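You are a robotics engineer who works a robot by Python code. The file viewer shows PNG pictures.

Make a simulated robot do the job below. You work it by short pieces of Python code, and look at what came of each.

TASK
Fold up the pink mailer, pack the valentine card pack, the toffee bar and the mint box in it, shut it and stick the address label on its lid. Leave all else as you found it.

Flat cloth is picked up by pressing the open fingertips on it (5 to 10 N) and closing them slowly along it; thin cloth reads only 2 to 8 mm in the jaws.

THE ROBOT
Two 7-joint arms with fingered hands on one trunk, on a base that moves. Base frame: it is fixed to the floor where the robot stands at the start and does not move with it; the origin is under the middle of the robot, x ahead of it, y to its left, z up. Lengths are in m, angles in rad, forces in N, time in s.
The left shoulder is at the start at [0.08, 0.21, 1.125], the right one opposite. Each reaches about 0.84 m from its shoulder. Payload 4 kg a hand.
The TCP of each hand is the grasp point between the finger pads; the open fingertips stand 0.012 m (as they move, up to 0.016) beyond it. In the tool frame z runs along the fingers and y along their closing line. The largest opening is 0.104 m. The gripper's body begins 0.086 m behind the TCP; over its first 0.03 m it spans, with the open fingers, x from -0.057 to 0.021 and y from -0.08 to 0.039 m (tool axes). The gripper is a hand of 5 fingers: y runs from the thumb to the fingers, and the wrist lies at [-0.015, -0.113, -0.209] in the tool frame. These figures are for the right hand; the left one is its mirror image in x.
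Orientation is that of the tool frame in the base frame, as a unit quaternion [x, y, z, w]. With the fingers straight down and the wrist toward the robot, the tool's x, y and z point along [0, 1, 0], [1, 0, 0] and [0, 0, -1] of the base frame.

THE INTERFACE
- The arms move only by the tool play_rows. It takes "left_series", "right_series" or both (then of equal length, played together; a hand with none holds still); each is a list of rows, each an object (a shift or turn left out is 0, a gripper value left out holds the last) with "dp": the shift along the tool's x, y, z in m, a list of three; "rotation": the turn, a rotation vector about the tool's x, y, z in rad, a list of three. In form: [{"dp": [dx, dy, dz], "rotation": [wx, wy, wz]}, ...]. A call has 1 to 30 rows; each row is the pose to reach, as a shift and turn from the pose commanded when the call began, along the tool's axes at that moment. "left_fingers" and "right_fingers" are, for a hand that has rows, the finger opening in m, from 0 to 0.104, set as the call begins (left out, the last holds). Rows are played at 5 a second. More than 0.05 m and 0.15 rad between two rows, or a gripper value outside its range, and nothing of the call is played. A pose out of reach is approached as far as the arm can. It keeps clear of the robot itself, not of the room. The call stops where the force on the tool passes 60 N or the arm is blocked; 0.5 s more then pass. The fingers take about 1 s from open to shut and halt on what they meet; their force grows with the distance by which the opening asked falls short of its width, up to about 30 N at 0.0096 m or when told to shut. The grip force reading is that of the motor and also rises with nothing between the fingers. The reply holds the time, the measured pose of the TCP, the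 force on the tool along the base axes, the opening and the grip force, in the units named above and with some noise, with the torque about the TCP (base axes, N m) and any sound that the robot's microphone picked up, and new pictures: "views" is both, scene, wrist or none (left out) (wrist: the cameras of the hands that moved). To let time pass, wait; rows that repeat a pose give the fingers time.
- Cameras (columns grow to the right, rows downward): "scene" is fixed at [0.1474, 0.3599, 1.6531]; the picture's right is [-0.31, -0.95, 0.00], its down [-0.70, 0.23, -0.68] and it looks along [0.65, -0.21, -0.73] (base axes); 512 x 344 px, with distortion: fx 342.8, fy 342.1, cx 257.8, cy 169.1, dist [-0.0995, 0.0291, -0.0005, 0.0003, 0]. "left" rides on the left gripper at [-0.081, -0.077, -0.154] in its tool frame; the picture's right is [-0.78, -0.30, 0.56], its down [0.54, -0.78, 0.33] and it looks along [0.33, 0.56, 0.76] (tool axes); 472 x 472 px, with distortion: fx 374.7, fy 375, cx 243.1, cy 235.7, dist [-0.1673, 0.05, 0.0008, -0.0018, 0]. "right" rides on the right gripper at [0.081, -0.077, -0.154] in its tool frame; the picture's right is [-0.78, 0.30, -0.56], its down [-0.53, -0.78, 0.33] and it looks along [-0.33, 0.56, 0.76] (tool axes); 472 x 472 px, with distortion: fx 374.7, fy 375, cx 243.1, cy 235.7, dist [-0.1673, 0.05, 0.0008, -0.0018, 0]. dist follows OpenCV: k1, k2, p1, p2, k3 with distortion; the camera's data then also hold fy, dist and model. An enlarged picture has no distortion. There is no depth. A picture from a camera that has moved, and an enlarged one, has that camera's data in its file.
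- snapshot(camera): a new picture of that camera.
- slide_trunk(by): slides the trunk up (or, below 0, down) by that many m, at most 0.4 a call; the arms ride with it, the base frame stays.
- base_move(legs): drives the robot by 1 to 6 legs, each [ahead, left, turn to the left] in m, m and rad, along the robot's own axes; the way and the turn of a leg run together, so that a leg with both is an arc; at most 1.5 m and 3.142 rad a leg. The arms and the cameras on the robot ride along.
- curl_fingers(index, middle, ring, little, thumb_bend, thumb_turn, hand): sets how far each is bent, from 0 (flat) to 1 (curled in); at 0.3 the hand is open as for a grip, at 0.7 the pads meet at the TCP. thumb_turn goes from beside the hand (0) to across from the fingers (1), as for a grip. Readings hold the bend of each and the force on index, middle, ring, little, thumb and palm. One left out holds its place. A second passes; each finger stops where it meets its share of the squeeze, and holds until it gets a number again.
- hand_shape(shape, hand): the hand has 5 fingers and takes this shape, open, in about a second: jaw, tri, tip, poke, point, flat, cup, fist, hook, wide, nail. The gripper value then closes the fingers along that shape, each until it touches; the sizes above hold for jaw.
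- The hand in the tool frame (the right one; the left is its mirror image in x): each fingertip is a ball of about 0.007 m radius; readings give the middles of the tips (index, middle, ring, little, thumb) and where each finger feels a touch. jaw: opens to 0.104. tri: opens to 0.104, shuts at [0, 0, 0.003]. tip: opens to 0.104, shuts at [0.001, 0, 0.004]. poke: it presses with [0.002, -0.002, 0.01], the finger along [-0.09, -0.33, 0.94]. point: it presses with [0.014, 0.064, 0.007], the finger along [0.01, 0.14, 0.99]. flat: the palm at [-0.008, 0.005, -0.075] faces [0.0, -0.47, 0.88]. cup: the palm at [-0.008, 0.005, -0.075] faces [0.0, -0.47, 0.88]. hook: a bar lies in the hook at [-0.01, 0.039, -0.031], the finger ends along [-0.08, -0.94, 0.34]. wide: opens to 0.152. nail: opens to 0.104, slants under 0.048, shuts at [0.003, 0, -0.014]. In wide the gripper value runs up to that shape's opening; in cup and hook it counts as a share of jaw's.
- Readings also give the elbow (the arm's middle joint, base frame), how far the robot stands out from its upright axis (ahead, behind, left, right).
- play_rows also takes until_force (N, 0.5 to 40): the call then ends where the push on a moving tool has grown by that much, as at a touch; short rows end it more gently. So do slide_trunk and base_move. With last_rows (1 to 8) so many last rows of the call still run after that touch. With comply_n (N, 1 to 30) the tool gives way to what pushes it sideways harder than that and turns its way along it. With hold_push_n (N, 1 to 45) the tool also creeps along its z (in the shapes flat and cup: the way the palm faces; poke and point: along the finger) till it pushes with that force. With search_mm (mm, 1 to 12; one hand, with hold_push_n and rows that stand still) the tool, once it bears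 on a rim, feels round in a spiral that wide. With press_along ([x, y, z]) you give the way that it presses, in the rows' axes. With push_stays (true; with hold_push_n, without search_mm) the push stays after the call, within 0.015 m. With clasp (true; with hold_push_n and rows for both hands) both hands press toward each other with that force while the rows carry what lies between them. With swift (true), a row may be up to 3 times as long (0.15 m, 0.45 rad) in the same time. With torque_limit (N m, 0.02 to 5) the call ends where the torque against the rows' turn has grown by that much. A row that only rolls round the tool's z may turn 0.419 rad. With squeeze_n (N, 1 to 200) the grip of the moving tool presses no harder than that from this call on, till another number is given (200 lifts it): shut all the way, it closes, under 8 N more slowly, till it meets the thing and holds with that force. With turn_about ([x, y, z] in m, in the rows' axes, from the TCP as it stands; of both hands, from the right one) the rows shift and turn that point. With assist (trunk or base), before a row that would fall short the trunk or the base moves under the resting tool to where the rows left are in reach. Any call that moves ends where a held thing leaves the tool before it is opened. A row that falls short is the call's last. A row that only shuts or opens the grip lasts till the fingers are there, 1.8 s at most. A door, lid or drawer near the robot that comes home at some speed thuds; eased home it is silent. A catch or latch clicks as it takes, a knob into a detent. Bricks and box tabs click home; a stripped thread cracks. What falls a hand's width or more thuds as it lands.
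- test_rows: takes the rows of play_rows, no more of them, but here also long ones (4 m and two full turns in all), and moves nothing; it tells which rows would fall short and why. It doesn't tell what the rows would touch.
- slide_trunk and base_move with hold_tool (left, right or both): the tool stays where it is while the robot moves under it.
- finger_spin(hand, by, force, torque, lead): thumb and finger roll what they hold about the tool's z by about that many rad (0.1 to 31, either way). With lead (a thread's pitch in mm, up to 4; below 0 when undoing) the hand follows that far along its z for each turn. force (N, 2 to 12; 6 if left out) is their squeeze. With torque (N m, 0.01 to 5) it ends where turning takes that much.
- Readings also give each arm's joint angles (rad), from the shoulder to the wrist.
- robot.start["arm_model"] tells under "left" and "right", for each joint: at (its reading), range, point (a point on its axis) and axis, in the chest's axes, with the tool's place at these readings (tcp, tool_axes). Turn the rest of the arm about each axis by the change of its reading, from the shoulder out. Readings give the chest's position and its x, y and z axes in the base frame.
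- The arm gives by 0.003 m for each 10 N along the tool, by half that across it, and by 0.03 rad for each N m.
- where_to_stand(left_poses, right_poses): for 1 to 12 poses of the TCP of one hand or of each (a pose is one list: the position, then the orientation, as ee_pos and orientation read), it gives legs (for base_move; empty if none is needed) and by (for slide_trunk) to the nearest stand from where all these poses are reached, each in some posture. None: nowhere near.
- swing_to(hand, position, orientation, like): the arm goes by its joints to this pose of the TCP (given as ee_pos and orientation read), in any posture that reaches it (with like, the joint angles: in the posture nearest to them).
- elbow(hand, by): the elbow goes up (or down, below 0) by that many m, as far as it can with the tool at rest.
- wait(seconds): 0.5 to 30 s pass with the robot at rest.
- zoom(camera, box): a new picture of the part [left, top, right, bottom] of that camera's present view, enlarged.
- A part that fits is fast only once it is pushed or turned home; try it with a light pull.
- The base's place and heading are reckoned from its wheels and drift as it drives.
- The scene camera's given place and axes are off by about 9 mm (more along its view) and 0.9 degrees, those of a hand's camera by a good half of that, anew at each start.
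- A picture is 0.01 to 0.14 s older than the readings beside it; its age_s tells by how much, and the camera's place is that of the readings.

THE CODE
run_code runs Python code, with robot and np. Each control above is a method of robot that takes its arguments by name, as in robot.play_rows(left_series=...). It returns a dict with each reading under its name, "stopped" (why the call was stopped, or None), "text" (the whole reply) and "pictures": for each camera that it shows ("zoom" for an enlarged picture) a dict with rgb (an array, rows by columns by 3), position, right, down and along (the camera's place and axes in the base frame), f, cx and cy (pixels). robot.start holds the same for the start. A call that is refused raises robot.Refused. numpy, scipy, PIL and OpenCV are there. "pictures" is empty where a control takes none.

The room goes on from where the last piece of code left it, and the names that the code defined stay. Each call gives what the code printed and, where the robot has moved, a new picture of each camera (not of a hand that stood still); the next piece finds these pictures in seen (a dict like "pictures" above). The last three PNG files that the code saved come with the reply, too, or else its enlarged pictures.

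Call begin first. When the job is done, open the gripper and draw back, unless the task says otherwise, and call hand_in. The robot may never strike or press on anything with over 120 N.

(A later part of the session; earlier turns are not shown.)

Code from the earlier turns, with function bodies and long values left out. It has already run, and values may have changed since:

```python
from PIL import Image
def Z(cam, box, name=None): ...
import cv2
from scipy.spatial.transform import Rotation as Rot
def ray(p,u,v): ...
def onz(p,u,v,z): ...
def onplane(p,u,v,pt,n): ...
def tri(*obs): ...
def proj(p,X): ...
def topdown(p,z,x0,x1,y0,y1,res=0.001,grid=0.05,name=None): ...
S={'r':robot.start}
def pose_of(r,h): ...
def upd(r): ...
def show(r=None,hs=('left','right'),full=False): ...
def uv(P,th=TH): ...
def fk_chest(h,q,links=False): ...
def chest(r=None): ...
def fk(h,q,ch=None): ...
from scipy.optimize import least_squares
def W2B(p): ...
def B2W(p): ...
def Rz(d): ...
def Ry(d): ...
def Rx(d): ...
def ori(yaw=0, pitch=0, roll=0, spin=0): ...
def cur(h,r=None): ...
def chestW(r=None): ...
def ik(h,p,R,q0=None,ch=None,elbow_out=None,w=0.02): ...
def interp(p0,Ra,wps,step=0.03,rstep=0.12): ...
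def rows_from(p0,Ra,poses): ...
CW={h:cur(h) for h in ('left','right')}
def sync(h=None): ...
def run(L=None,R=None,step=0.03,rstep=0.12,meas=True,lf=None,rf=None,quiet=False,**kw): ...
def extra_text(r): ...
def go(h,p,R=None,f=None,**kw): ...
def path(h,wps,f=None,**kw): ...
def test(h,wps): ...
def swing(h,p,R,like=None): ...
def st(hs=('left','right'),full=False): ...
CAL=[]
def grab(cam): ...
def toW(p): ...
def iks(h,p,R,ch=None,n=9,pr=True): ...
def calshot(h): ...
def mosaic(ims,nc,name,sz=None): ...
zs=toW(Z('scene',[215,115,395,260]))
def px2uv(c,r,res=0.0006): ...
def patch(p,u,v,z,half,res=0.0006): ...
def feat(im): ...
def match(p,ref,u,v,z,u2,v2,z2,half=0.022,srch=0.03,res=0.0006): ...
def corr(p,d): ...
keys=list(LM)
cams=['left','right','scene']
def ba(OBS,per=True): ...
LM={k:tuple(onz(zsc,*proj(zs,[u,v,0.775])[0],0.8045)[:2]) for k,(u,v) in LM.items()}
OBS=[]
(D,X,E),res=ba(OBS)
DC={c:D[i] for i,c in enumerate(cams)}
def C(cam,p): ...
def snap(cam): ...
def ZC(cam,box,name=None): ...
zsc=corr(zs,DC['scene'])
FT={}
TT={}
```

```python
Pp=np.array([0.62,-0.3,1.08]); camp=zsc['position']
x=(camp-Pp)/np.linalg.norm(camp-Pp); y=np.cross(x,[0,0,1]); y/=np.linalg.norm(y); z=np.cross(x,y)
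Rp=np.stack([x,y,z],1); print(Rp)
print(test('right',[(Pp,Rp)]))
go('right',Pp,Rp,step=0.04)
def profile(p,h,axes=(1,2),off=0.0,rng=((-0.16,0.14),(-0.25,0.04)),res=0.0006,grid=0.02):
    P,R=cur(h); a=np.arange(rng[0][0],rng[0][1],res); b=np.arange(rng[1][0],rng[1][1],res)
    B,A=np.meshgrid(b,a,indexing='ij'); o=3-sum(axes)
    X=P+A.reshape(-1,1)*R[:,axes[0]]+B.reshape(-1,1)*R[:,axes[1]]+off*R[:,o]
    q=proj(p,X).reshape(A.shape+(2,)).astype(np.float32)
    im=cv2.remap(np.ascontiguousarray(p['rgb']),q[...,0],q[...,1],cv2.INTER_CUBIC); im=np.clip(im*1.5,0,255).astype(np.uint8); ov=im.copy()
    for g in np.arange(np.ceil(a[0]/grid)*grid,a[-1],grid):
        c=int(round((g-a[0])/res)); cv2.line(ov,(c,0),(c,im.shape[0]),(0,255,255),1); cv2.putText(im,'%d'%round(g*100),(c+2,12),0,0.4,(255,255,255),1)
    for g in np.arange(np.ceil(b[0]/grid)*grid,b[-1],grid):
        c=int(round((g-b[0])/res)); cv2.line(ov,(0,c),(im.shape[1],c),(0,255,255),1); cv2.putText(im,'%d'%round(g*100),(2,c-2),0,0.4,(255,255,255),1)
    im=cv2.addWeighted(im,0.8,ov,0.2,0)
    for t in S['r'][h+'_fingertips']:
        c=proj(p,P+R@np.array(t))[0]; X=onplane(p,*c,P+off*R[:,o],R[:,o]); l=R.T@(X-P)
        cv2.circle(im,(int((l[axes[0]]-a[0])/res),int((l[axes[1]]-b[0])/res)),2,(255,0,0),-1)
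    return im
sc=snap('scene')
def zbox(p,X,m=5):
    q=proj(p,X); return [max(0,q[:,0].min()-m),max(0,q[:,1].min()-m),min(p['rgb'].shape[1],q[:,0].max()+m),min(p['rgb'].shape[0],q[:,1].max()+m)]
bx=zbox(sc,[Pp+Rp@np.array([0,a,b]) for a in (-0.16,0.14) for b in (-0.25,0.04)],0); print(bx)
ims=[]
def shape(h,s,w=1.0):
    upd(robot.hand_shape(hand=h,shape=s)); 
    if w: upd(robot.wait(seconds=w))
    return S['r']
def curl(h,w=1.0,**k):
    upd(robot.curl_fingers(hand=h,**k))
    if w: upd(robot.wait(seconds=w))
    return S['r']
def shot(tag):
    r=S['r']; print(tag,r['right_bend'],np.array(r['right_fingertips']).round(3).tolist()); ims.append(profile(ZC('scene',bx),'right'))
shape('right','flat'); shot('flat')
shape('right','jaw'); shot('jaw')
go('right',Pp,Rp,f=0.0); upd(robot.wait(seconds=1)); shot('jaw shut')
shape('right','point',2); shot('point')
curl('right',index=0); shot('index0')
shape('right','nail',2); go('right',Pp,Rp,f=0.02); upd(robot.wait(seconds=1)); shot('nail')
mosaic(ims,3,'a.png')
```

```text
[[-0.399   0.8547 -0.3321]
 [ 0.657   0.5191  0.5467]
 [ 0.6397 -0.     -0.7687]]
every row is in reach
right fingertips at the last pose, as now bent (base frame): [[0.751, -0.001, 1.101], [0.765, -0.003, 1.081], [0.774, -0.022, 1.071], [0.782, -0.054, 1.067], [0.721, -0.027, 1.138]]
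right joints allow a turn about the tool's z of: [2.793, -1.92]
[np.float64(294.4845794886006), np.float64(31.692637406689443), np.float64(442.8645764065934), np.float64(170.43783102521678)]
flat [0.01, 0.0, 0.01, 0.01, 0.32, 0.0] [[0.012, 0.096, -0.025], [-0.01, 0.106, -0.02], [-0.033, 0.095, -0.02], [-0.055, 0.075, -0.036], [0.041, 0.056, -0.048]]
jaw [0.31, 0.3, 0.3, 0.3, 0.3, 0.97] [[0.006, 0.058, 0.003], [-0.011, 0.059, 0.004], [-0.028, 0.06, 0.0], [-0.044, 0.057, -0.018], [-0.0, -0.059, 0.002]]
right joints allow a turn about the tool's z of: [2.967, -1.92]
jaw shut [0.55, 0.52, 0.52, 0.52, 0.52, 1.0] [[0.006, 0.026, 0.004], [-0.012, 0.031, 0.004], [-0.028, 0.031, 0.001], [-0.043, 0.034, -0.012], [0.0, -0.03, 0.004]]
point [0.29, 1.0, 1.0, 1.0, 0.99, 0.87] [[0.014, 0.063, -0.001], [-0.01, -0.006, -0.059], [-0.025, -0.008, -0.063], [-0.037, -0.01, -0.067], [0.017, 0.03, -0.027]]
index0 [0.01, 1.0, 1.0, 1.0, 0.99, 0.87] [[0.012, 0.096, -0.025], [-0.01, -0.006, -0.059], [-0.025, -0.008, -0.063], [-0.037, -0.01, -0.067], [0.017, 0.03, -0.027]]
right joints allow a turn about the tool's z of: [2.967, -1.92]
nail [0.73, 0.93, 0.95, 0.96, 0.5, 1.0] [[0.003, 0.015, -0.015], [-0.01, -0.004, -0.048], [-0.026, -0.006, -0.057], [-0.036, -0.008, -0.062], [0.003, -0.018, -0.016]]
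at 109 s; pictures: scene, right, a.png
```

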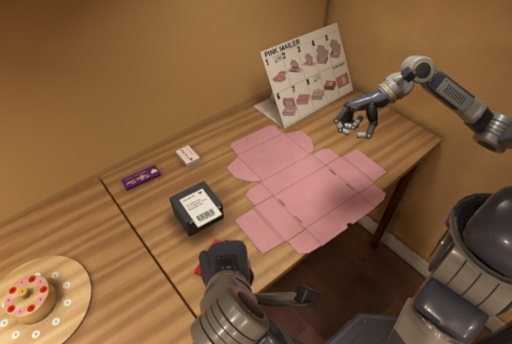

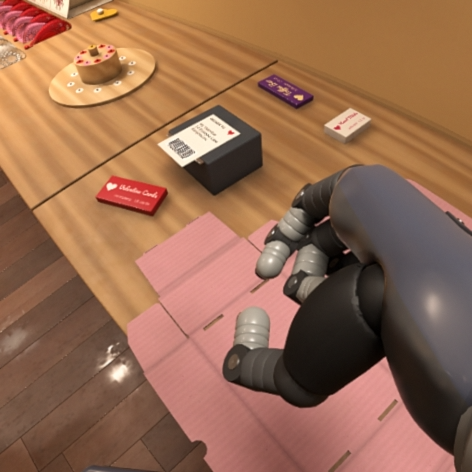

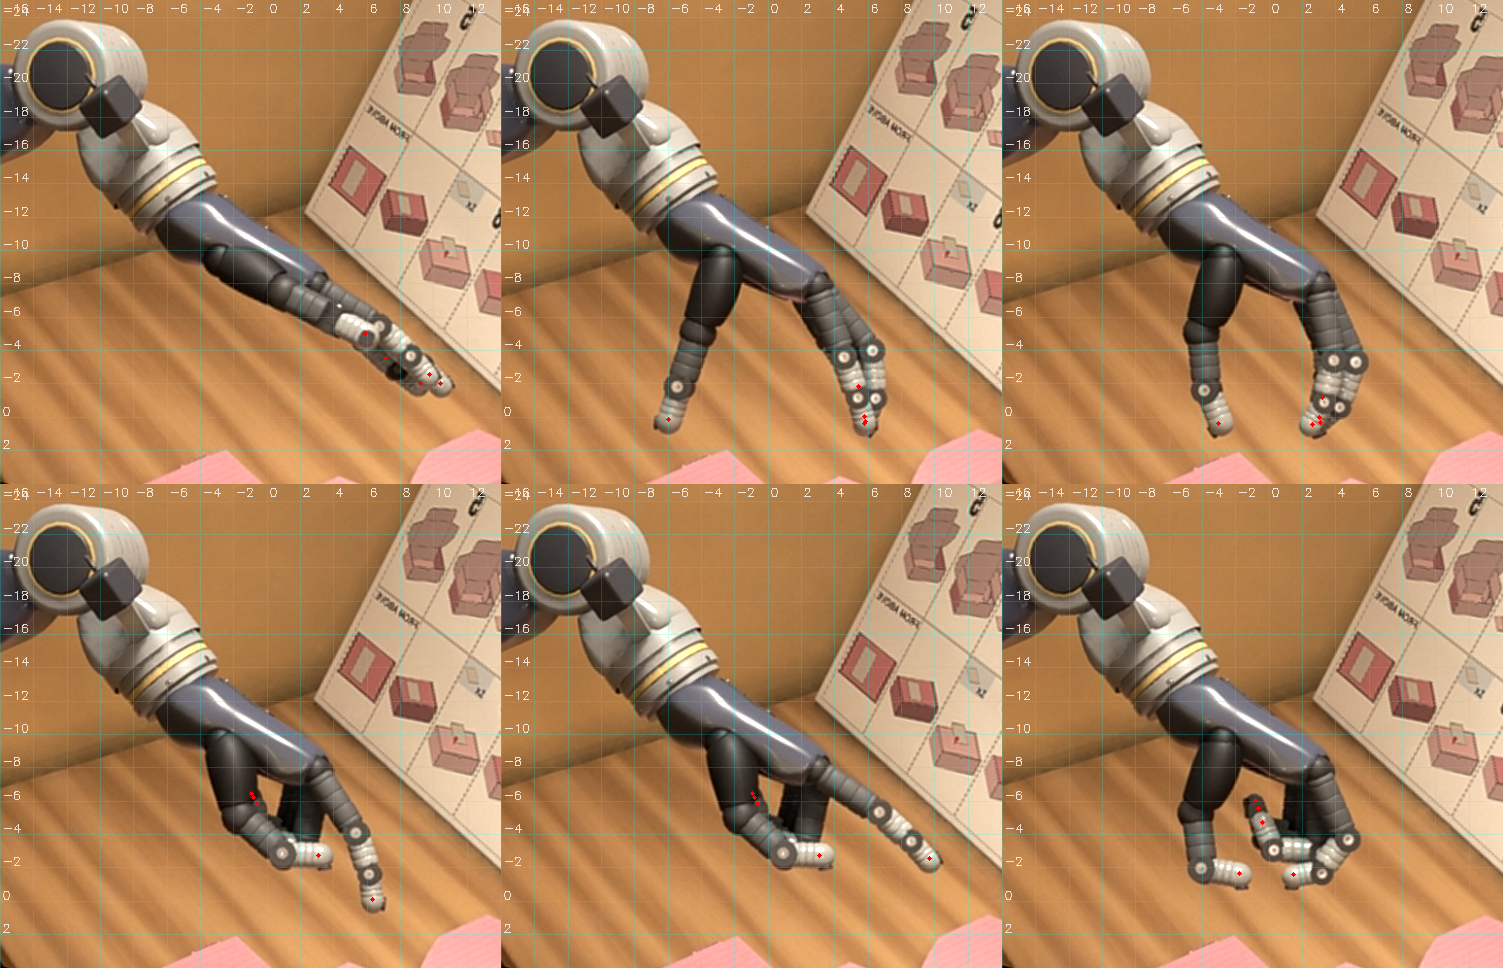

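```python
go('right',[0.55,-0.55,1.08],ori(30,10),step=0.04)
BOX={'o':np.array([0.683,-0.2903,0.8035]),'yaw':-2.1}
def RB(): return Rz(BOX['yaw'])
def b2w(p): return BOX['o']+np.array(p,float)@RB().T
def w2b(p): return (np.array(p,float)-BOX['o'])@RB()
def planeview(p,o,ax,ay,rx,ry,res=0.0005,grid=0.02,gain=1.0,lab=True):
    # image columns along ax, rows along -ay
    a=np.arange(rx[0],rx[1],res); b=np.arange(ry[1],ry[0],-res)
    B,A=np.meshgrid(b,a,indexing='ij'); X=np.array(o)+A.reshape(-1,1)*np.array(ax)+B.reshape(-1,1)*np.array(ay)
    q=proj(p,X).reshape(A.shape+(2,)).astype(np.float32)
    q[(((X-p['position'])@p['along'])<0.01).reshape(A.shape)]=-10
    im=cv2.remap(np.ascontiguousarray(p['rgb']),q[...,0],q[...,1],cv2.INTER_CUBIC); im=np.clip(im*gain,0,255).astype(np.uint8); ov=im.copy()
    if grid:
        for g in np.arange(np.ceil(a[0]/grid)*grid,a[-1],grid):
            c=int(round((g-a[0])/res)); cv2.line(ov,(c,0),(c,im.shape[0]),(0,255,255),1); cv2.putText(im,'%d'%round(g*1000),(c+2,12),0,0.35,(255,255,255),1)
        for g in np.arange(np.ceil(b[-1]/grid)*grid,b[0],grid):
            c=int(round((b[0]-g)/res)); cv2.line(ov,(0,c),(im.shape[1],c),(0,255,255),1); cv2.putText(im,'%d'%round(g*1000),(2,c-2),0,0.35,(255,255,255),1)
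        im=cv2.addWeighted(im,0.8,ov,0.2,0)
    return im
def boxtop(p,z=0,rx=(-0.29,0.29),ry=(-0.17,0.38),**k):
    return planeview(p,b2w([0,0,z]),-RB()[:,1],RB()[:,0],rx,ry,**k)
sc=snap('scene')
z1=ZC('scene',zbox(sc,b2w([[-0.16,-0.03,0],[0.16,-0.03,0],[-0.16,0.28,0],[0.16,0.28,0]]),0))
z2=ZC('scene',zbox(sc,b2w([[0.12,-0.19,0],[0.38,-0.19,0],[0.12,0.19,0],[0.38,0.19,0]]),0))
Image.fromarray(boxtop(z1,rx=(-0.29,0.03),ry=(-0.16,0.16),res=0.0003,grid=0.01)).save('a.png')
Image.fromarray(boxtop(z2,rx=(-0.19,0.19),ry=(0.12,0.38),res=0.0003,grid=0.01)).save('b.png')
```

```text
right joints allow a turn about the tool's z of: [1.222, -3.316]
at 111 s; pictures: scene, right, a.png, b.png
```

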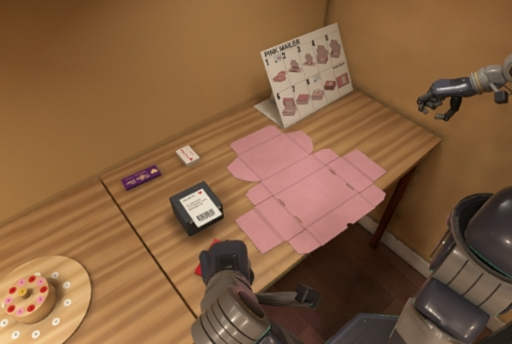

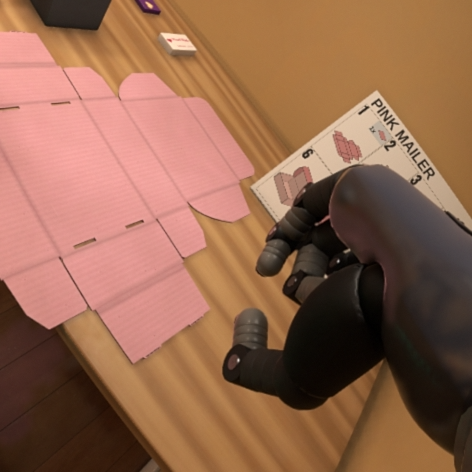

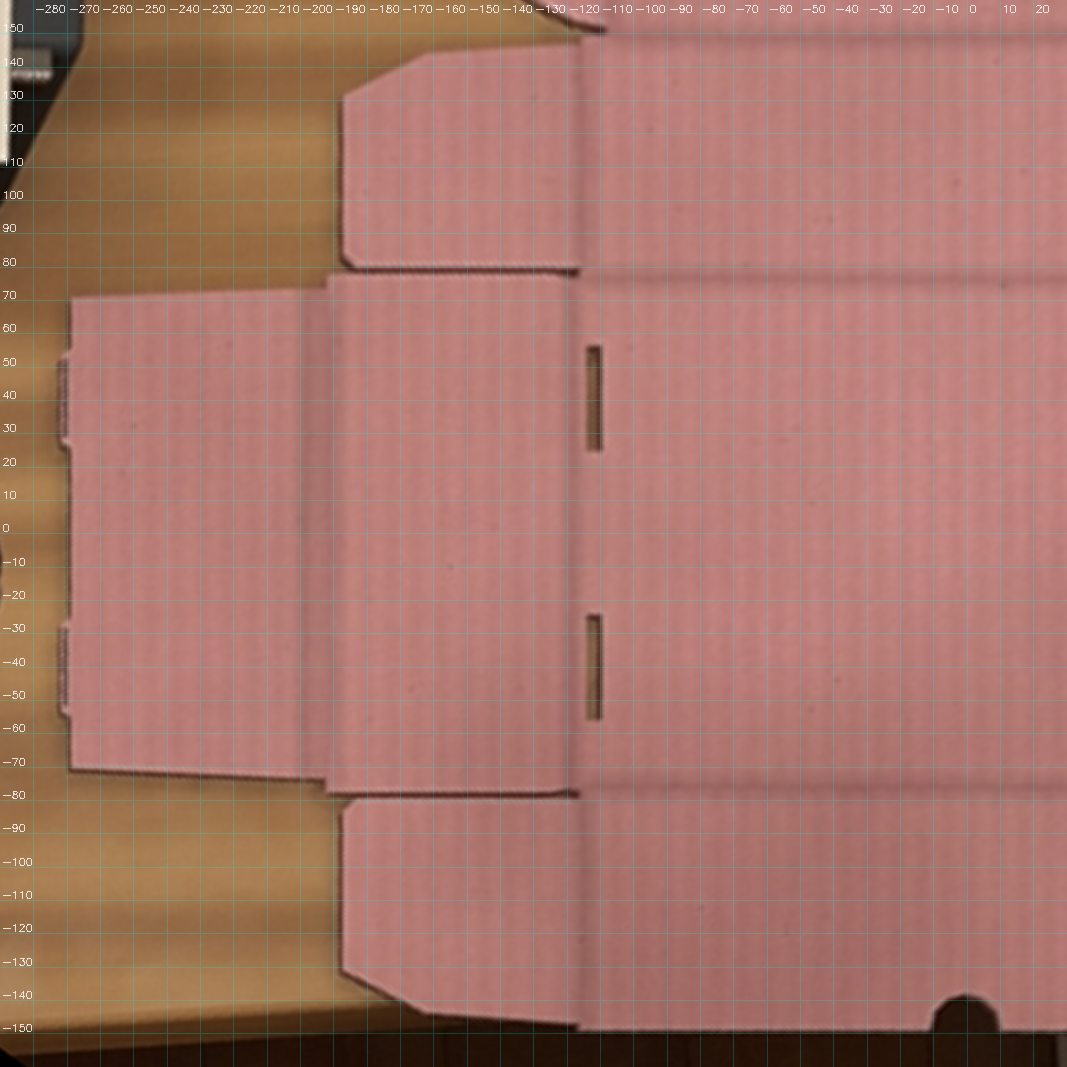

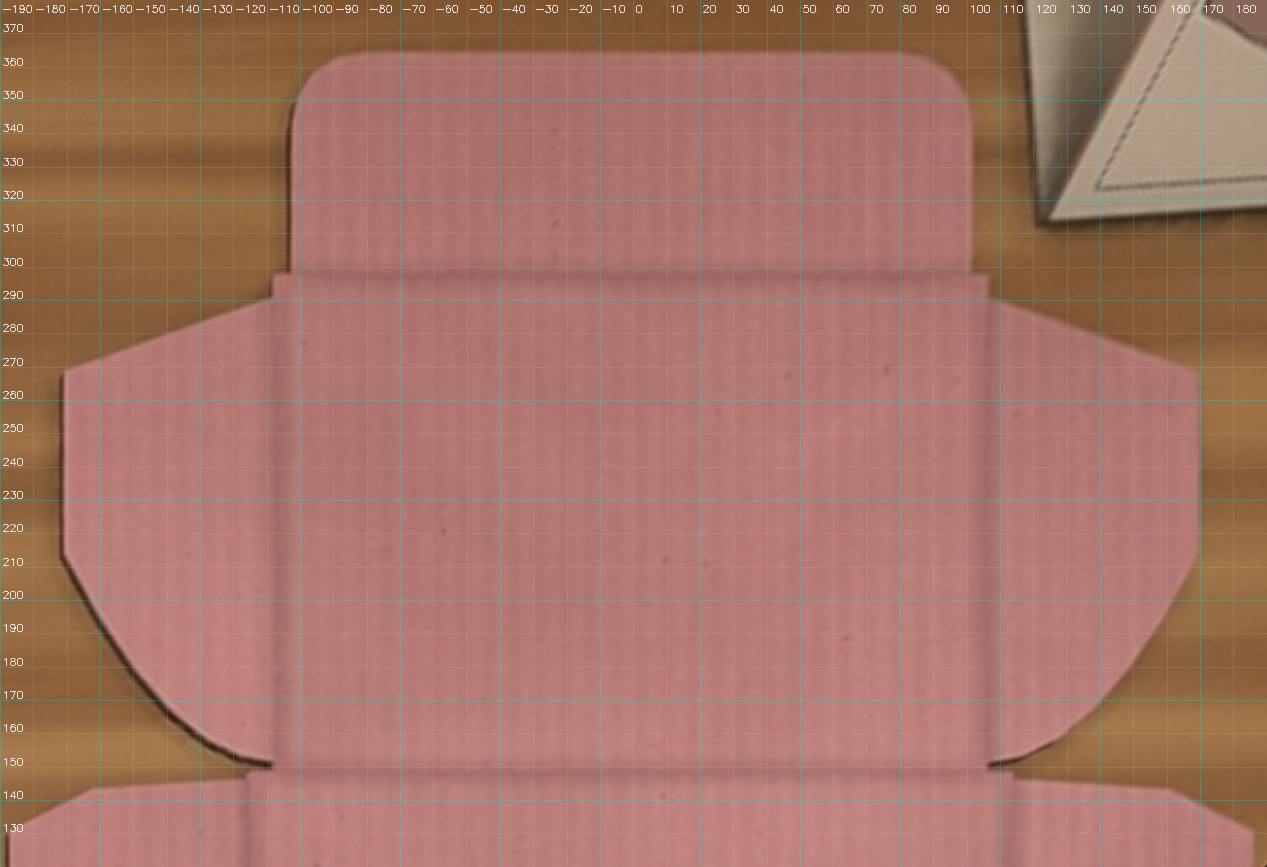

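```python
BOX['o']=b2w([0,0.001,0])
A_=0.0765; B_=0.117; H_=0.072; LD=0.149
ANG=dict(F=0,Bk=0,eFL=0,eFR=0,eBL=0,eBR=0,sL=0,sR=0,iL=0,iR=0,lid=0,dL=0,dR=0,tk=0)
def panels(an=None):
    a=dict(ANG); a.update(an or {}); out={}
    def fold(o,d,n,ang):  # d: outward dir of parent, n: inner normal of parent
        c,s=np.cos(np.radians(ang)),np.sin(np.radians(ang)); return o, c*d+s*n, c*n-s*d
    ex,ey,ez=np.eye(3)
    def poly(o,d,w,pts): return np.array([o+d*x+w*y for x,y in pts])
    out['base']=(np.array([[A_,B_,0],[A_,-B_,0],[-A_,-B_,0],[-A_,B_,0]]),ez)
    for nm,sg in (('F',-1),('Bk',1)):
        o,d,n=fold(ex*sg*A_,ex*sg,ez,a[nm]); out[nm]=(poly(o,d,ey,[(0,.115),(H_,.115),(H_,-.115),(0,-.115)]),n)
        for sd,s2 in (('L',1),('R',-1)):
            k='e'+nm[0]+sd; o2,d2,n2=fold(o+ey*s2*.115,ey*s2,n,a[k])
            out[k]=(poly(o2,d2,d,[(0,.003),(.071,.003),(.071,.054),(.046,.067),(0,.070)]),n2)
        if nm=='Bk':
            o3,d3,n3=fold(o+d*H_,d,n,a['lid']); out['lid']=(poly(o3,d3,ey,[(0,.107),(LD,.107),(LD,-.107),(0,-.107)]),n3)
            o4,d4,n4=fold(o3+d3*LD,d3,n3,a['tk']); out['tk']=(poly(o4,d4,ey,[(0,.102),(.05,.102),(.066,.085),(.066,-.085),(.05,-.102),(0,-.102)]),n4)
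            for sd,s2 in (('L',1),('R',-1)):
                o5,d5,n5=fold(o3+ey*s2*.107,ey*s2,n3,a['d'+sd]); out['d'+sd]=(poly(o5,d5,d3,[(0,.002),(.018,.008),(.033,.02),(.048,.039),(.063,.065),(.063,.119),(0,.142)]),n5)
    for sd,s2 in (('L',1),('R',-1)):
        o,d,n=fold(ey*s2*B_,ey*s2,ez,a['s'+sd]); out['s'+sd]=(poly(o,d,ex,[(0,.078),(.074,.078),(.074,-.078),(0,-.078)]),n)
        o2,d2,n2=fold(o+d*.074,d,n,a['i'+sd]/2); o3,d3,n3=fold(o2+d2*.006,d2,n2,a['i'+sd]/2)
        out['i'+sd]=(poly(o3,d3,ex,[(0,.074),(.071,.071),(.071,-.071),(0,-.074)]),n3)
    return out
def overlay(p,an=None,only=None,scale=2,gain=1.0,hands=()):
    im=cv2.resize(np.clip(p['rgb']*gain,0,255).astype(np.uint8),None,fx=scale,fy=scale,interpolation=cv2.INTER_CUBIC); ov=im.copy()
    for k,(P,n) in panels(an).items():
        if only and k not in only: continue
        P=np.vstack([np.linspace(P[i],P[(i+1)%len(P)],6) for i in range(len(P))]); W=b2w(P)
        if (((W-p['position'])@p['along'])<0.03).any(): continue
        q=(proj(p,W)+0.5)*scale-0.5
        if np.abs(q).max()>1e4: continue
        cv2.polylines(ov,[np.round(q*16).astype(np.int32)],True,(0,255,255),1,cv2.LINE_AA,4)
    return cv2.addWeighted(im,0.35,ov,0.65,0)
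def save(im,name='a.png'): Image.fromarray(im).save(name)
def tipl(h,i=0): return np.array(S['r'][h+'_fingertips'][i])
def tipw(h,i=0):
    P,R=cur(h); return P+R@tipl(h,i)
def tipb(h,i=0): return w2b(tipw(h,i))
def tp(h,pb,R,t=None):
    """TCP pose (W) that puts tool point t (default index tip) at box point pb with orientation R (box frame)"""
    Rw=RB()@R; t=tipl(h) if t is None else np.array(t); return b2w(pb)-Rw@t, Rw
for h in ('left','right'):
    shape(h,'point',2); curl(h,index=0,w=1.5); print(S['r'][h+'_fingertips'])
for pit in (-25,-35,-45):
    print(pit); _=iks('left',*tp('left',[0.03,0.02,0.008],ori(-70,pit)),n=4)
print('right')
for pb,o in (([-0.14,-0.08,-0.012],ori(25,22)),([-0.085,-0.08,0.055],ori(25,15)),([-0.03,-0.08,0.045],ori(25,-5))):
    _=iks('right',*tp('right',pb,o),n=4); print()
```

```text
[[-0.0121, 0.0959, -0.0248], [0.0097, -0.0073, -0.0568], [0.0248, -0.0089, -0.0625], [0.0374, -0.0099, -0.0664], [-0.0179, 0.0304, -0.0272]]
[[0.0118, 0.096, -0.0251], [-0.0104, -0.0066, -0.058], [-0.0253, -0.0094, -0.0627], [-0.0373, -0.0099, -0.0673], [0.0177, 0.0316, -0.027]]
-25
[-0.58  0.86  0.91  0.87 -0.44 -1.46 -1.35] elbow [ 0.41 -0.19  1.07] margin 0.55
[-0.24  0.73  0.08  0.87  0.13 -1.5  -1.08] elbow [ 0.41 -0.1   1.04] margin 0.51
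[ 0.12  0.82 -0.76  0.87  0.68 -1.4  -0.83] elbow [ 0.44 -0.02  1.06] margin 0.61
[ 0.26  1.   -1.31  0.87  1.12 -1.23 -0.69] elbow [0.47 0.03 1.11] margin 0.78
-35
[-0.58  0.94  0.86  0.75 -0.63 -1.49 -1.21] elbow [ 0.42 -0.2   1.09] margin 0.52
[-0.3   0.83  0.04  0.75  0.   -1.56 -0.98] elbow [ 0.43 -0.12  1.06] margin 0.44
[-0.01  0.92 -0.76  0.75  0.61 -1.49 -0.76] elbow [ 0.46 -0.04  1.08] margin 0.51
[ 0.11  1.08 -1.32  0.75  1.08 -1.35 -0.63] elbow [ 0.49 -0.01  1.13] margin 0.66
-45
[-0.56  1.05  0.81  0.53 -0.8  -1.51 -1.06] elbow [ 0.44 -0.2   1.11] margin 0.5
[-0.36  0.97  0.02  0.53 -0.12 -1.59 -0.9 ] elbow [ 0.45 -0.14  1.09] margin 0.42
[-0.17  1.03 -0.73  0.53  0.53 -1.56 -0.73] elbow [ 0.48 -0.09  1.11] margin 0.45
[-0.08  1.16 -1.31  0.53  1.06 -1.45 -0.63] elbow [ 0.51 -0.06  1.15] margin 0.5
right
[-0.63 -0.63  0.21  1.56 -0.26  0.09  0.39] elbow [ 0.07 -0.58  1.04] margin 0.52
[-0.66 -0.63  0.22  1.56 -0.05  0.09  0.2 ] elbow [ 0.07 -0.59  1.04] margin 0.52
[ 0.81 -0.6  -0.17  1.56  1.23 -0.84 -1.94] elbow [ 0.1  -0.34  1.04] margin 0.55

[-1.06 -0.65  0.53  1.86  0.08 -0.4   0.3 ] elbow [ 0.12 -0.64  1.05] margin 0.5
[-0.47 -0.5   0.3   1.86  0.52 -0.51 -0.47] elbow [ 0.08 -0.54  1.02] margin 0.65
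[ 0.4  -0.48 -0.18  1.86  0.68 -0.74 -1.04] elbow [ 0.09 -0.42  1.02] margin 0.68
[ 1.66  0.83 -2.55  1.86 -0.4  -0.46  1.11] elbow [ 0.2  -0.71  1.08] margin 0.02

[-1.05 -0.1   0.94  1.81  0.24 -1.21 -0.3 ] elbow [ 0.19 -0.5   0.98] margin 0.76
[-0.26 -0.06  0.22  1.81  0.21 -1.23 -0.37] elbow [ 0.19 -0.48  0.98] margin 0.76
[ 0.56 -0.07 -0.56  1.81  0.19 -1.24 -0.43] elbow [ 0.19 -0.46  0.98] margin 0.76
[ 1.44  0.5  -1.9   1.81  0.4  -1.08  0.14] elbow [ 0.23 -0.63  1.01] margin 0.43
at 124 s; pictures: scene, right, left
```

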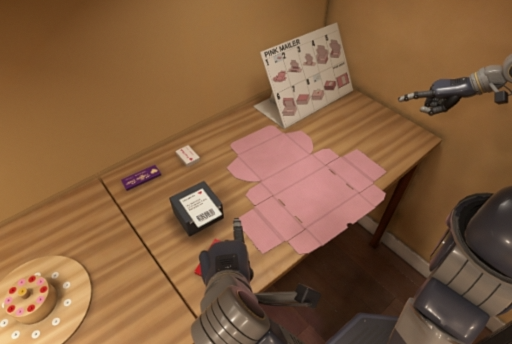

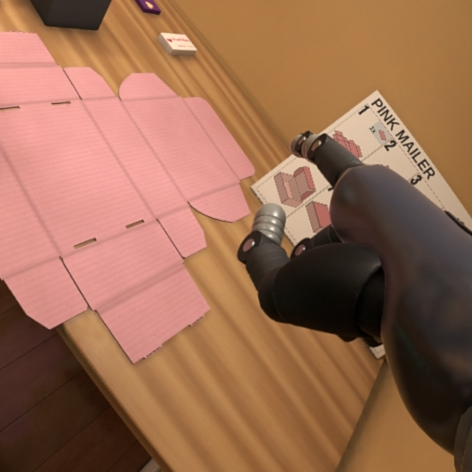

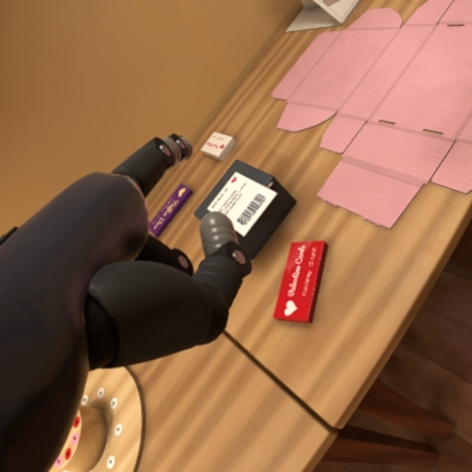

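```python
def extra_text(r):
    return ' | '.join(l for l in r['text'].split('\n') if not l.startswith(('t:','left_','right_','trunk travel','robot x','stands out','chest ','left joints allow','right joints allow')))
def touch(h,d,dist,F=2.0,step=0.004,**kw):
    sync(h); P,R=CW[h]; d=np.array(d,float); d/=np.linalg.norm(d)
    return go(h,P+d*dist,R,step=step,until_force=F,meas=False,**kw)
def hold(h,F=6.0,d=(0,0,-1),n=5,stay=True,**kw):
    P,R=cur(h); a={h+'_series':[{'dp':[0,0,0]}]*n}
    r=upd(robot.play_rows(hold_push_n=F,push_stays=stay,press_along=[float(x) for x in R.T@np.array(d,float)],**a,**kw)); sync(h)
    print(r['stopped'],extra_text(r)); return r
Rl=ori(-70,-32)
go('left',*tp('left',[0.03,0.02,0.15],Rl),step=0.04)
go('left',*tp('left',[0.03,0.02,0.025],Rl)); print(tipb('left'))
touch('left',[0,0,-1],0.03); print(tipb('left'),tipl('left')); st('left',True)
hold('left',6); print(tipb('left'),tipl('left')); st('left',True)
```

```text
[0.034 0.019 0.024]
STOPPED: stopped in row 7 (left hand): the force on the tool changed by as much as was asked; the commanded pose now lies on the row's line, as far along as the tool got
stopped in row 7 (left hand): the force on the tool changed by as much as was asked; the commanded pose now lies on the row's line, as far along as the tool got
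[0.033  0.0158 0.0043] [-0.0119  0.0961 -0.0242]
left p [ 0.699  -0.1807  0.8363] z [-0.16  0.49 -0.86] y [ 0.26 -0.82 -0.51] F [-0.5  0.2  1.3] w 0.0502 ff [1.7, 0.0, 0.1, 0.0, 0.1, 0.0]
   j [0.15, 1.021, -1.234, 0.803, 1.019, -1.326, -0.658] elbow [ 0.4812 -0.0012  1.1134] bend [0.01, 1.0, 1.0, 1.0, 0.99, 0.87]
None 
[0.0374 0.009  0.0039] [-0.0106  0.103  -0.0312]
left p [ 0.699  -0.1792  0.834 ] z [-0.16  0.49 -0.86] y [ 0.26 -0.81 -0.52] F [-0.3  1.3  1. ] w 0.0564 ff [0.7, 0.0, 0.0, 0.0, 0.0, 0.0]
   j [0.15, 1.018, -1.236, 0.798, 1.018, -1.321, -0.661] elbow [0.4794 0.0015 1.1111] bend [0.0, 1.0, 1.0, 1.0, 0.99, 0.87]
at 131 s; pictures: scene, left
```

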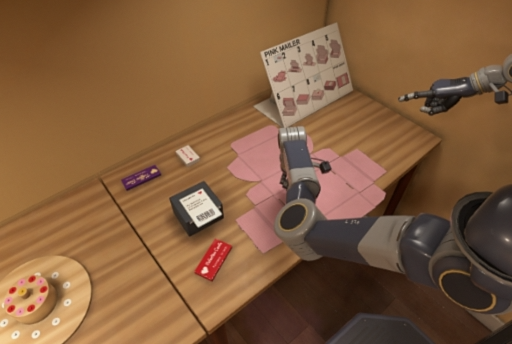

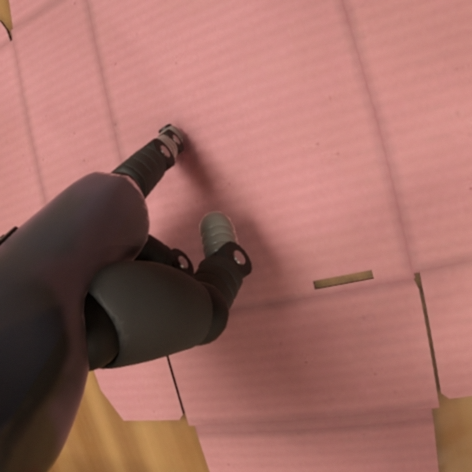

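```python
for i in range(3):
    upd(robot.wait(seconds=1)); print(tipb('left'),tipl('left')); st('left')
print(S['r']['text'])
sc=snap('scene'); save(overlay(snap('left')))
```

```text
[0.0358 0.0118 0.0042] [-0.0111  0.0963 -0.0245]
left p [ 0.7006 -0.1843  0.8345] z [-0.16  0.47 -0.87] y [ 0.26 -0.83 -0.5 ] F [ 0.3 -2.8  8. ] w 0.0502 ff [7.7, 0.0, 0.0, 0.1, 0.1, 0.0]
[0.0332 0.0137 0.0044] [-0.013   0.0959 -0.025 ]
left p [ 0.6998 -0.1818  0.8339] z [-0.16  0.47 -0.87] y [ 0.26 -0.83 -0.5 ] F [ 0.4 -1.3  6.6] w 0.0508 ff [6.9, 0.1, 0.0, 0.0, 0.1, 0.1]
[0.0357 0.0143 0.0048] [-0.0114  0.0974 -0.0277]
left p [ 0.7003 -0.1793  0.8333] z [-0.16  0.48 -0.86] y [ 0.26 -0.82 -0.5 ] F [-0.1  0.1  3.9] w 0.052 ff [3.7, 0.0, 0.0, 0.0, 0.0, 0.1]
t: 134.3
left_ee_pos: [0.7194, 0.071, 0.8333]
left_orientation: [0.914, 0.312, -0.086, -0.246]
left_wrist_force: [-0.1, 0.1, 3.9]
left_mean force: [0.62, -0.74, 6.1]
left_still pressing with: 6
left_moment: [-0.3, -0.17, -0.07]
left_width: 0.052
left_grasp_force: 1.8
left_shape: fingers
left_bend: [0.0, 1.0, 1.0, 1.0, 0.99, 0.87]
left_finger forces: [3.7, 0.0, 0.0, 0.0, 0.0, 0.1]
left_fingertips: [[-0.0114, 0.0974, -0.0277], [0.0097, -0.0073, -0.0568], [0.0248, -0.0089, -0.0625], [0.0374, -0.0099, -0.0664], [-0.0179, 0.0304, -0.0272]]
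left_touch: [[-0.0125, 0.101, -0.0242], -, -, -, -]
left_joint angles: [0.15, 1.014, -1.229, 0.794, 1.021, -1.312, -0.67]
left_elbow: [0.4506, 0.1649, 1.1122]
right_ee_pos: [0.7022, -0.331, 1.0805]
right_orientation: [0.342, 0.936, 0.082, 0.029]
right_wrist_force: [0.2, -0.2, -0.1]
right_mean force: [0.11, 0.26, -0.09]
right_moment: [-0.01, -0.01, -0.02]
right_width: 0.0503
right_grasp_force: 0.1
right_shape: fingers
right_bend: [0.0, 1.0, 1.0, 1.0, 0.99, 0.87]
right_finger forces: [0.0, 0.0, 0.1, 0.1, 0.0, 0.0]
right_fingertips: [[0.0118, 0.096, -0.0251], [-0.0104, -0.0066, -0.058], [-0.0253, -0.0094, -0.0627], [-0.0373, -0.0099, -0.0673], [0.0177, 0.0316, -0.027]]
right_joint angles: [1.588, 0.812, -1.084, 2.143, 1.297, -1.508, -0.286]
right_elbow: [0.4317, -0.5727, 1.0614]
trunk travel left (down, up): [-0.65, 0.19]
robot x, y, heading: [0.2347, -0.1958, 0.343]
stands out: [0.626, 0.27, 0.342, 0.494]
chest position: [0.2357, -0.1951, 1.2746]
chest axes: [[0.9418, 0.3362, -0.0019], [-0.3361, 0.9418, 0.0006], [0.002, 0.0001, 1.0]]
at 134 s; pictures: scene, left, a.png
```

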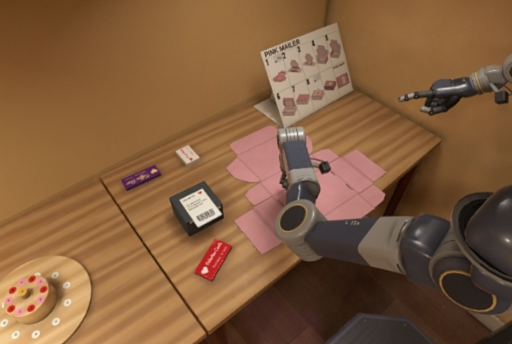

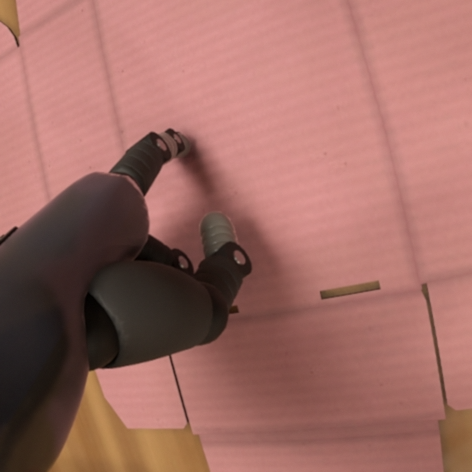

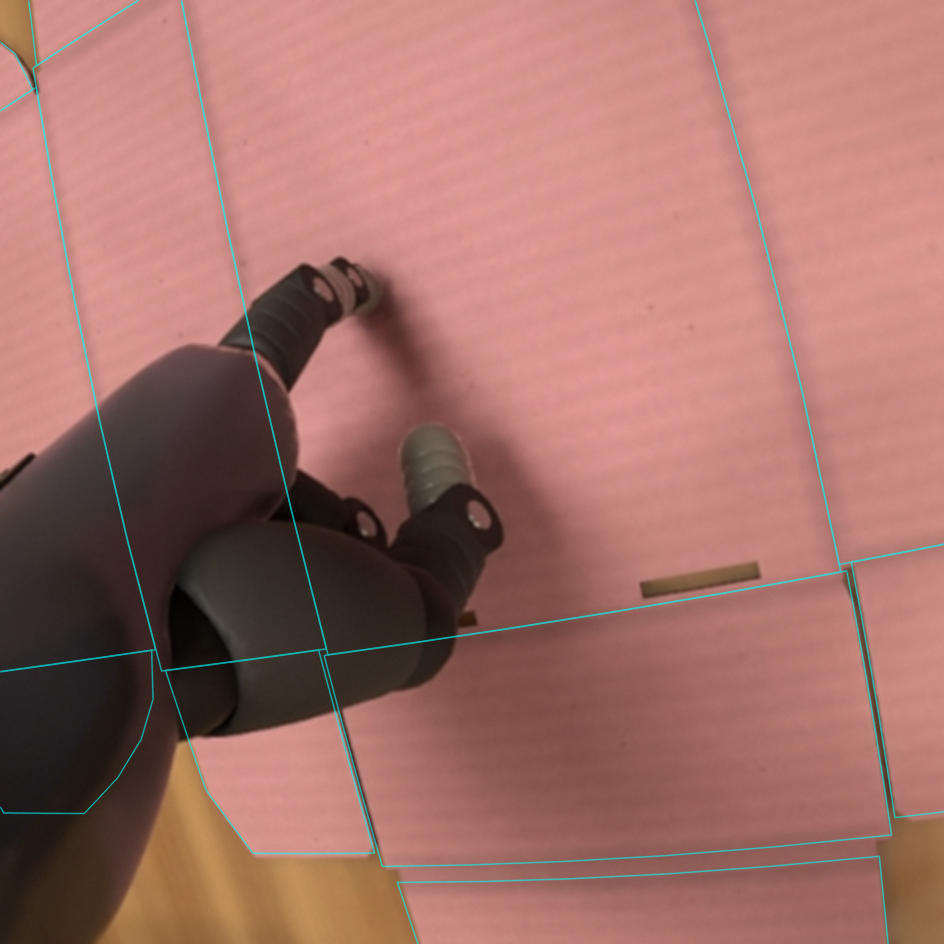

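```python
P,R=cur('left'); go('left',P+[0,0,0.04],R)
BOX['o'][2]=0.802
shape('left','point',1.0); print(tipl('left'),S['r']['left_bend'])
Rl=ori(-70,-12)
go('left',*tp('left',[0.035,0.02,0.02],Rl)); print(tipb('left'))
touch('left',[0,0,-1],0.03,F=4,quiet=True); print(tipb('left'),tipl('left')); st('left')
for i in range(3):
    upd(robot.wait(seconds=0.7)); print(tipb('left'),tipl('left')); st('left')
P,R=CW['left']; go('left',P+[0,0,-0.002],R,meas=False)
for i in range(3):
    upd(robot.wait(seconds=0.7)); print(tipb('left'),tipl('left')); st('left')
```

```text
[-0.0123  0.0594  0.0029] [0.29, 1.0, 1.0, 1.0, 0.99, 0.87]
[0.035  0.0216 0.0175]
[0.0349 0.0153 0.0083] [-0.0139  0.064  -0.0011]
left p [ 0.712  -0.2113  0.8226] z [-0.07  0.2  -0.98] y [ 0.31 -0.93 -0.21] F [-0.3  0.9 -0.2] w 0.0958 ff [0.1, 0.0, 0.1, 0.1, 0.0, 0.1]
[0.0344 0.0166 0.0081] [-0.0147  0.0631 -0.0006]
left p [ 0.7125 -0.2107  0.8231] z [-0.07  0.2  -0.98] y [ 0.31 -0.93 -0.21] F [-0.3 -0.3  0.3] w 0.0958 ff [0.0, 0.0, 0.0, 0.1, 0.0, 0.0]
[0.0343 0.0167 0.0081] [-0.0147  0.0631 -0.0006]
left p [ 0.7124 -0.2107  0.8231] z [-0.07  0.2  -0.98] y [ 0.31 -0.93 -0.21] F [0.6 0.8 0.3] w 0.0958 ff [0.1, 0.0, 0.0, 0.0, 0.0, 0.0]
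[0.0343 0.0166 0.0083] [-0.0147  0.0631 -0.0006]
left p [ 0.7124 -0.2107  0.8231] z [-0.07  0.2  -0.98] y [ 0.31 -0.93 -0.21] F [ 0.4 -0.1 -1.1] w 0.0958 ff [0.1, 0.0, 0.1, 0.0, 0.0, 0.0]
[0.0349 0.0168 0.0068] [-0.0141  0.0633  0.0011]
left p [ 0.7126 -0.2107  0.8229] z [-0.06  0.2  -0.98] y [ 0.31 -0.93 -0.21] F [-0.1  0.6  2.1] w 0.0 ff [2.0, 0.0, 0.0, 0.0, 0.0, 0.0]
[0.0357 0.018  0.007 ] [-0.0128  0.0623  0.0006]
left p [ 0.7124 -0.2109  0.8226] z [-0.06  0.2  -0.98] y [ 0.31 -0.93 -0.21] F [-0.8  0.5  2.4] w 0.096 ff [1.8, 0.1, 0.0, 0.0, 0.1, 0.0]
[0.0338 0.016  0.008 ] [-0.0141  0.0626  0.0001]
left p [ 0.7116 -0.212   0.8231] z [-0.06  0.2  -0.98] y [ 0.31 -0.93 -0.21] F [-0.6  0.   1.3] w 0.096 ff [0.9, 0.1, 0.0, 0.1, 0.0, 0.0]
at 145 s; pictures: scene, left
```

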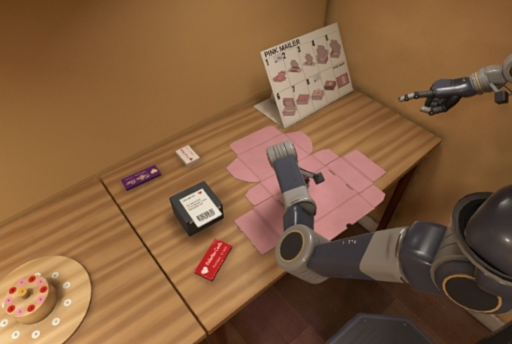

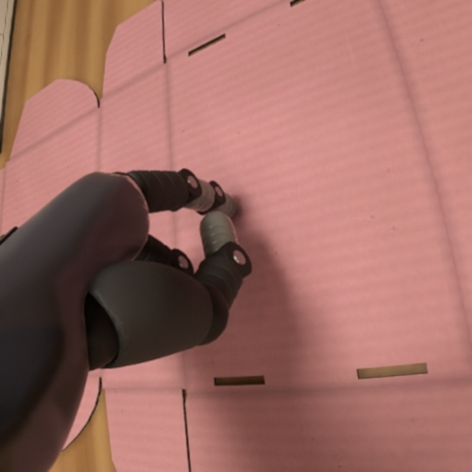

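```python
hold('left',6,n=8)
for i in range(4):
    upd(robot.wait(seconds=0.7)); print(tipb('left'),tipl('left'),S['r'].get('left_mean force')); st('left')
```

```text
None 
[0.0343 0.0149 0.0073] [-0.0137  0.0629 -0.0006] [-1.08, 0.45, 5.45]
left p [ 0.7117 -0.2127  0.8213] z [-0.06  0.19 -0.98] y [ 0.3  -0.93 -0.2 ] F [0.2 0.6 4.3] w 0.096 ff [4.6, 0.0, 0.1, 0.0, 0.0, 0.0]
[0.0342 0.0152 0.0066] [-0.0138  0.0629  0.0003] [-0.5, 0.46, 5.56]
left p [ 0.7116 -0.2125  0.8214] z [-0.06  0.19 -0.98] y [ 0.31 -0.93 -0.2 ] F [0.5 0.3 5.6] w 0.096 ff [5.5, 0.1, 0.1, 0.1, 0.0, 0.0]
[0.034  0.0163 0.0083] [-0.0137  0.0615 -0.0008] [-0.56, 0.87, 6.11]
left p [ 0.7117 -0.2125  0.8216] z [-0.06  0.19 -0.98] y [ 0.31 -0.93 -0.2 ] F [0.3 0.8 7.3] w 0.0001 ff [6.2, 0.1, 0.1, 0.2, 0.0, 0.0]
[0.0339 0.0163 0.0083] [-0.0137  0.0615 -0.0008] [-0.31, 1.15, 6.38]
left p [ 0.7116 -0.2125  0.8216] z [-0.06  0.19 -0.98] y [ 0.31 -0.93 -0.2 ] F [-0.2  1.7  6.4] w 0.0001 ff [6.2, 0.0, 0.0, 0.1, 0.1, 0.1]
at 149 s; pictures: scene, left
```

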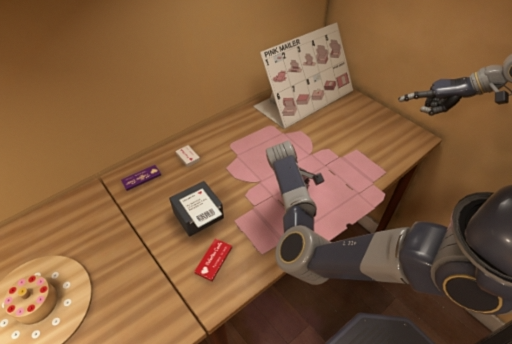

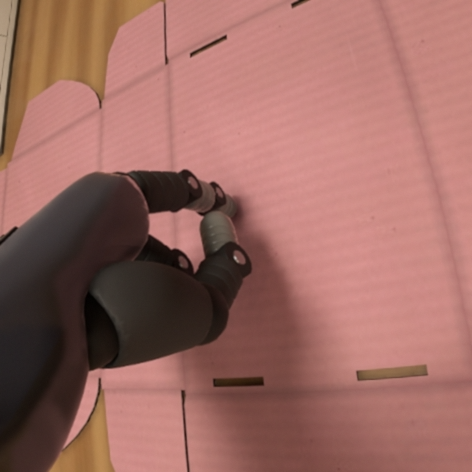

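```python
Rr=ori(25,12)
w=[tp('right',[-0.19,-0.10,0.12],Rr),tp('right',[-0.175,-0.08,-0.017],Rr)]
print(test('right',w))
path('right',w); print(tipb('right')); st(full=True)
save(overlay(snap('right')))
```

```text
every row is in reach
right fingertips at the last pose, as now bent (base frame): [[0.599, -0.167, 0.786], [0.536, -0.257, 0.796], [0.543, -0.27, 0.801], [0.55, -0.28, 0.805], [0.549, -0.207, 0.774]]
[-0.1715 -0.0793 -0.0163]
left p [ 0.7119 -0.2124  0.8215] z [-0.06  0.19 -0.98] y [ 0.31 -0.93 -0.2 ] F [-1.2  0.5  5.9] w 0.0001 ff [6.1, 0.1, 0.0, 0.0, 0.0, 0.0]
   j [0.255, 0.892, -1.119, 0.866, 1.119, -1.103, -0.838] elbow [0.4499 0.0197 1.0802] bend [0.29, 1.0, 1.0, 1.0, 0.99, 0.87]
right p [ 0.4313 -0.4078  0.7419] z [ 0.18  0.08 -0.98] y [0.9  0.38 0.2 ] F [-0.1  0.3  0.5] w 0.0503 ff [0.1, 0.1, 0.0, 0.1, 0.1, 0.0]
   j [1.426, -0.81, -0.225, 1.738, 0.754, -1.169, -2.056] elbow [ 0.1975 -0.2471  1.0827] bend [0.0, 1.0, 1.0, 1.0, 0.99, 0.87]
at 153 s; pictures: scene, right, a.png
```

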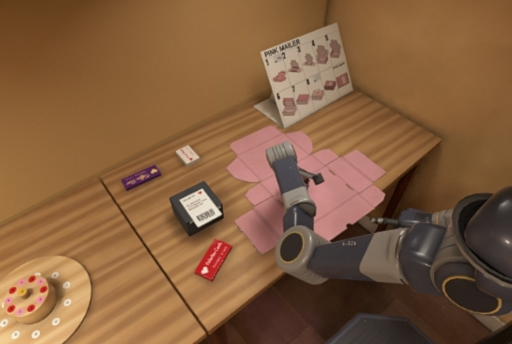

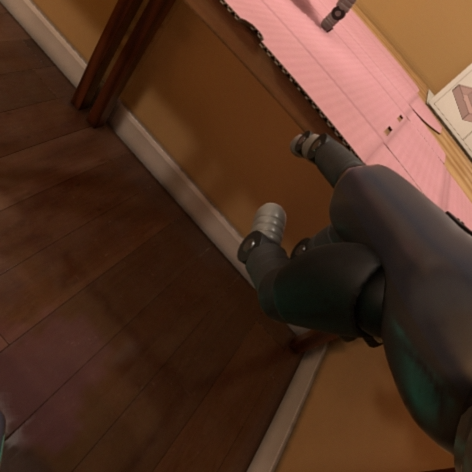

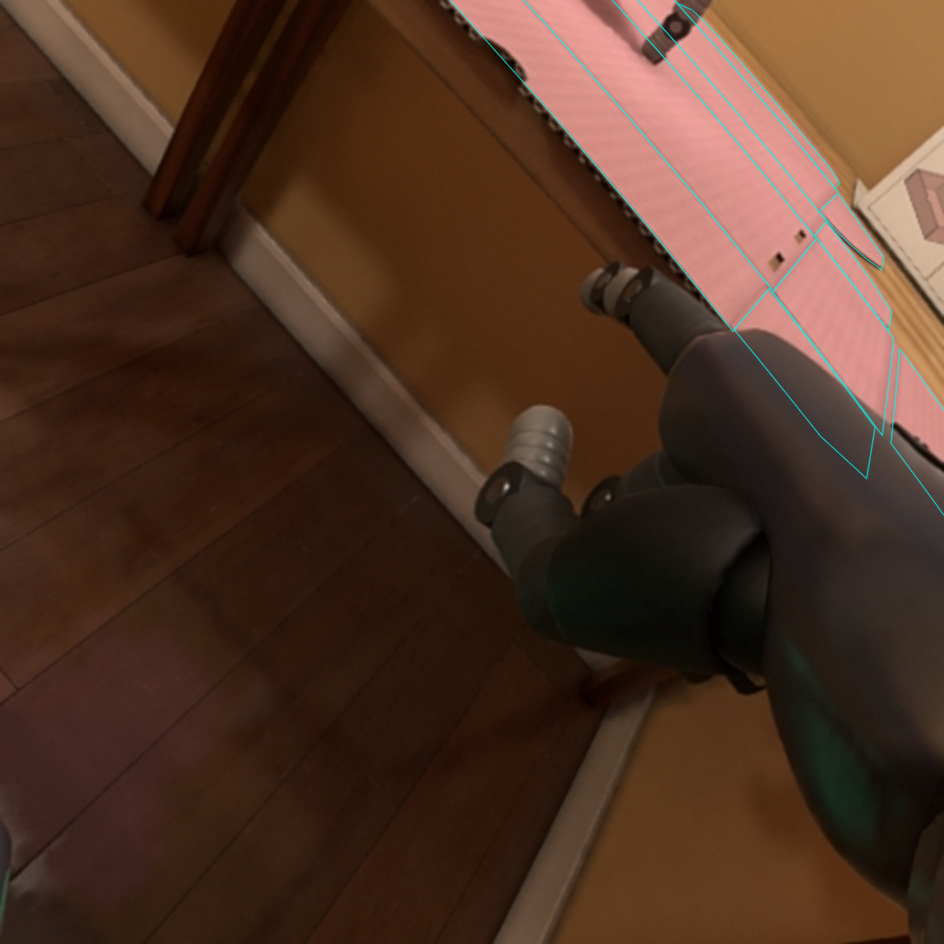

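```python
def arcpt(hinge,dout,ang,r,off=0.0095):
    """tip centre on the outer face of a flap hinged at `hinge`, flat direction dout, folded by ang"""
    c,s=np.cos(np.radians(ang)),np.sin(np.radians(ang)); d=np.array(dout,float); ez=np.array([0,0,1.])
    return np.array(hinge,float)+r*(c*d+s*ez)-off*(c*ez-s*d)
r=upd(robot.elbow(hand='right',by=-0.12)); st('right',True)
path('right',[tp('right',[-0.141,-0.08,-0.017],Rr)],step=0.01); print(tipb('right')); st()
for a in (5,15,30,50):
    go('right',*tp('right',arcpt([-A_,-0.08,0],[-1,0,0],a,0.060),Rr),step=0.008); print(a,tipb('right')); st('right')
st('left')
save(overlay(snap('left'),dict(F=50)))
```

```text
right p [ 0.4313 -0.4081  0.7421] z [ 0.19  0.08 -0.98] y [0.9  0.38 0.2 ] F [-0.4 -0.8 -0.7] w 0.0503 ff [0.0, 0.1, 0.0, 0.0, 0.0, 0.0]
   j [1.223, -0.775, -0.209, 1.737, 0.829, -1.063, -1.939] elbow [ 0.1528 -0.2662  1.0763] bend [0.0, 1.0, 1.0, 1.0, 0.99, 0.87]
[-0.1425 -0.0786 -0.0199]
left p [ 0.7121 -0.2126  0.8215] z [-0.06  0.19 -0.98] y [ 0.31 -0.93 -0.2 ] F [-1.   0.9  5.7] w 0.0 ff [5.9, 0.0, 0.0, 0.0, 0.1, 0.1]
right p [ 0.4607 -0.408   0.7374] z [ 0.2   0.08 -0.98] y [0.9  0.38 0.21] F [-0.9 -0.1  0.3] w 0.0503 ff [0.0, 0.0, 0.0, 0.1, 0.1, 0.1]
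5 [-0.1377 -0.0797 -0.0018]
right p [ 0.4654 -0.4111  0.7554] z [ 0.19  0.08 -0.98] y [0.9  0.39 0.21] F [-1.9  0.4 -1.1] w 0.052 ff [2.2, 0.0, 0.0, 0.0, 0.1, 0.1]
15 [-0.1358 -0.0794  0.0123]
right p [ 0.4646 -0.4099  0.7635] z [ 0.19  0.09 -0.98] y [0.9  0.38 0.21] F [-2.2 -1.  -1.9] w 0.0545 ff [2.8, 0.0, 0.0, 0.1, 0.0, 0.1]
30 [-0.1323 -0.0799  0.0218]
right p [ 0.4669 -0.4098  0.7739] z [ 0.2   0.08 -0.98] y [0.9  0.38 0.21] F [-2.3  0.7 -0.9] w 0.0549 ff [2.1, 0.1, 0.0, 0.0, 0.1, 0.0]
50 [-0.13   -0.0882  0.0241]
right p [ 0.4767 -0.4101  0.7912] z [ 0.2   0.08 -0.98] y [0.9  0.38 0.21] F [-1.   0.2 -1.2] w 0.0438 ff [2.0, 0.0, 0.1, 0.0, 0.1, 0.0]
left p [ 0.7123 -0.2115  0.8276] z [-0.06  0.18 -0.98] y [ 0.31 -0.93 -0.19] F [ 2.2 -1.8  5.8] w 0.0 ff [4.3, 0.0, 0.0, 0.0, 0.0, 0.0]
at 159 s; pictures: scene, right, left, a.png
```

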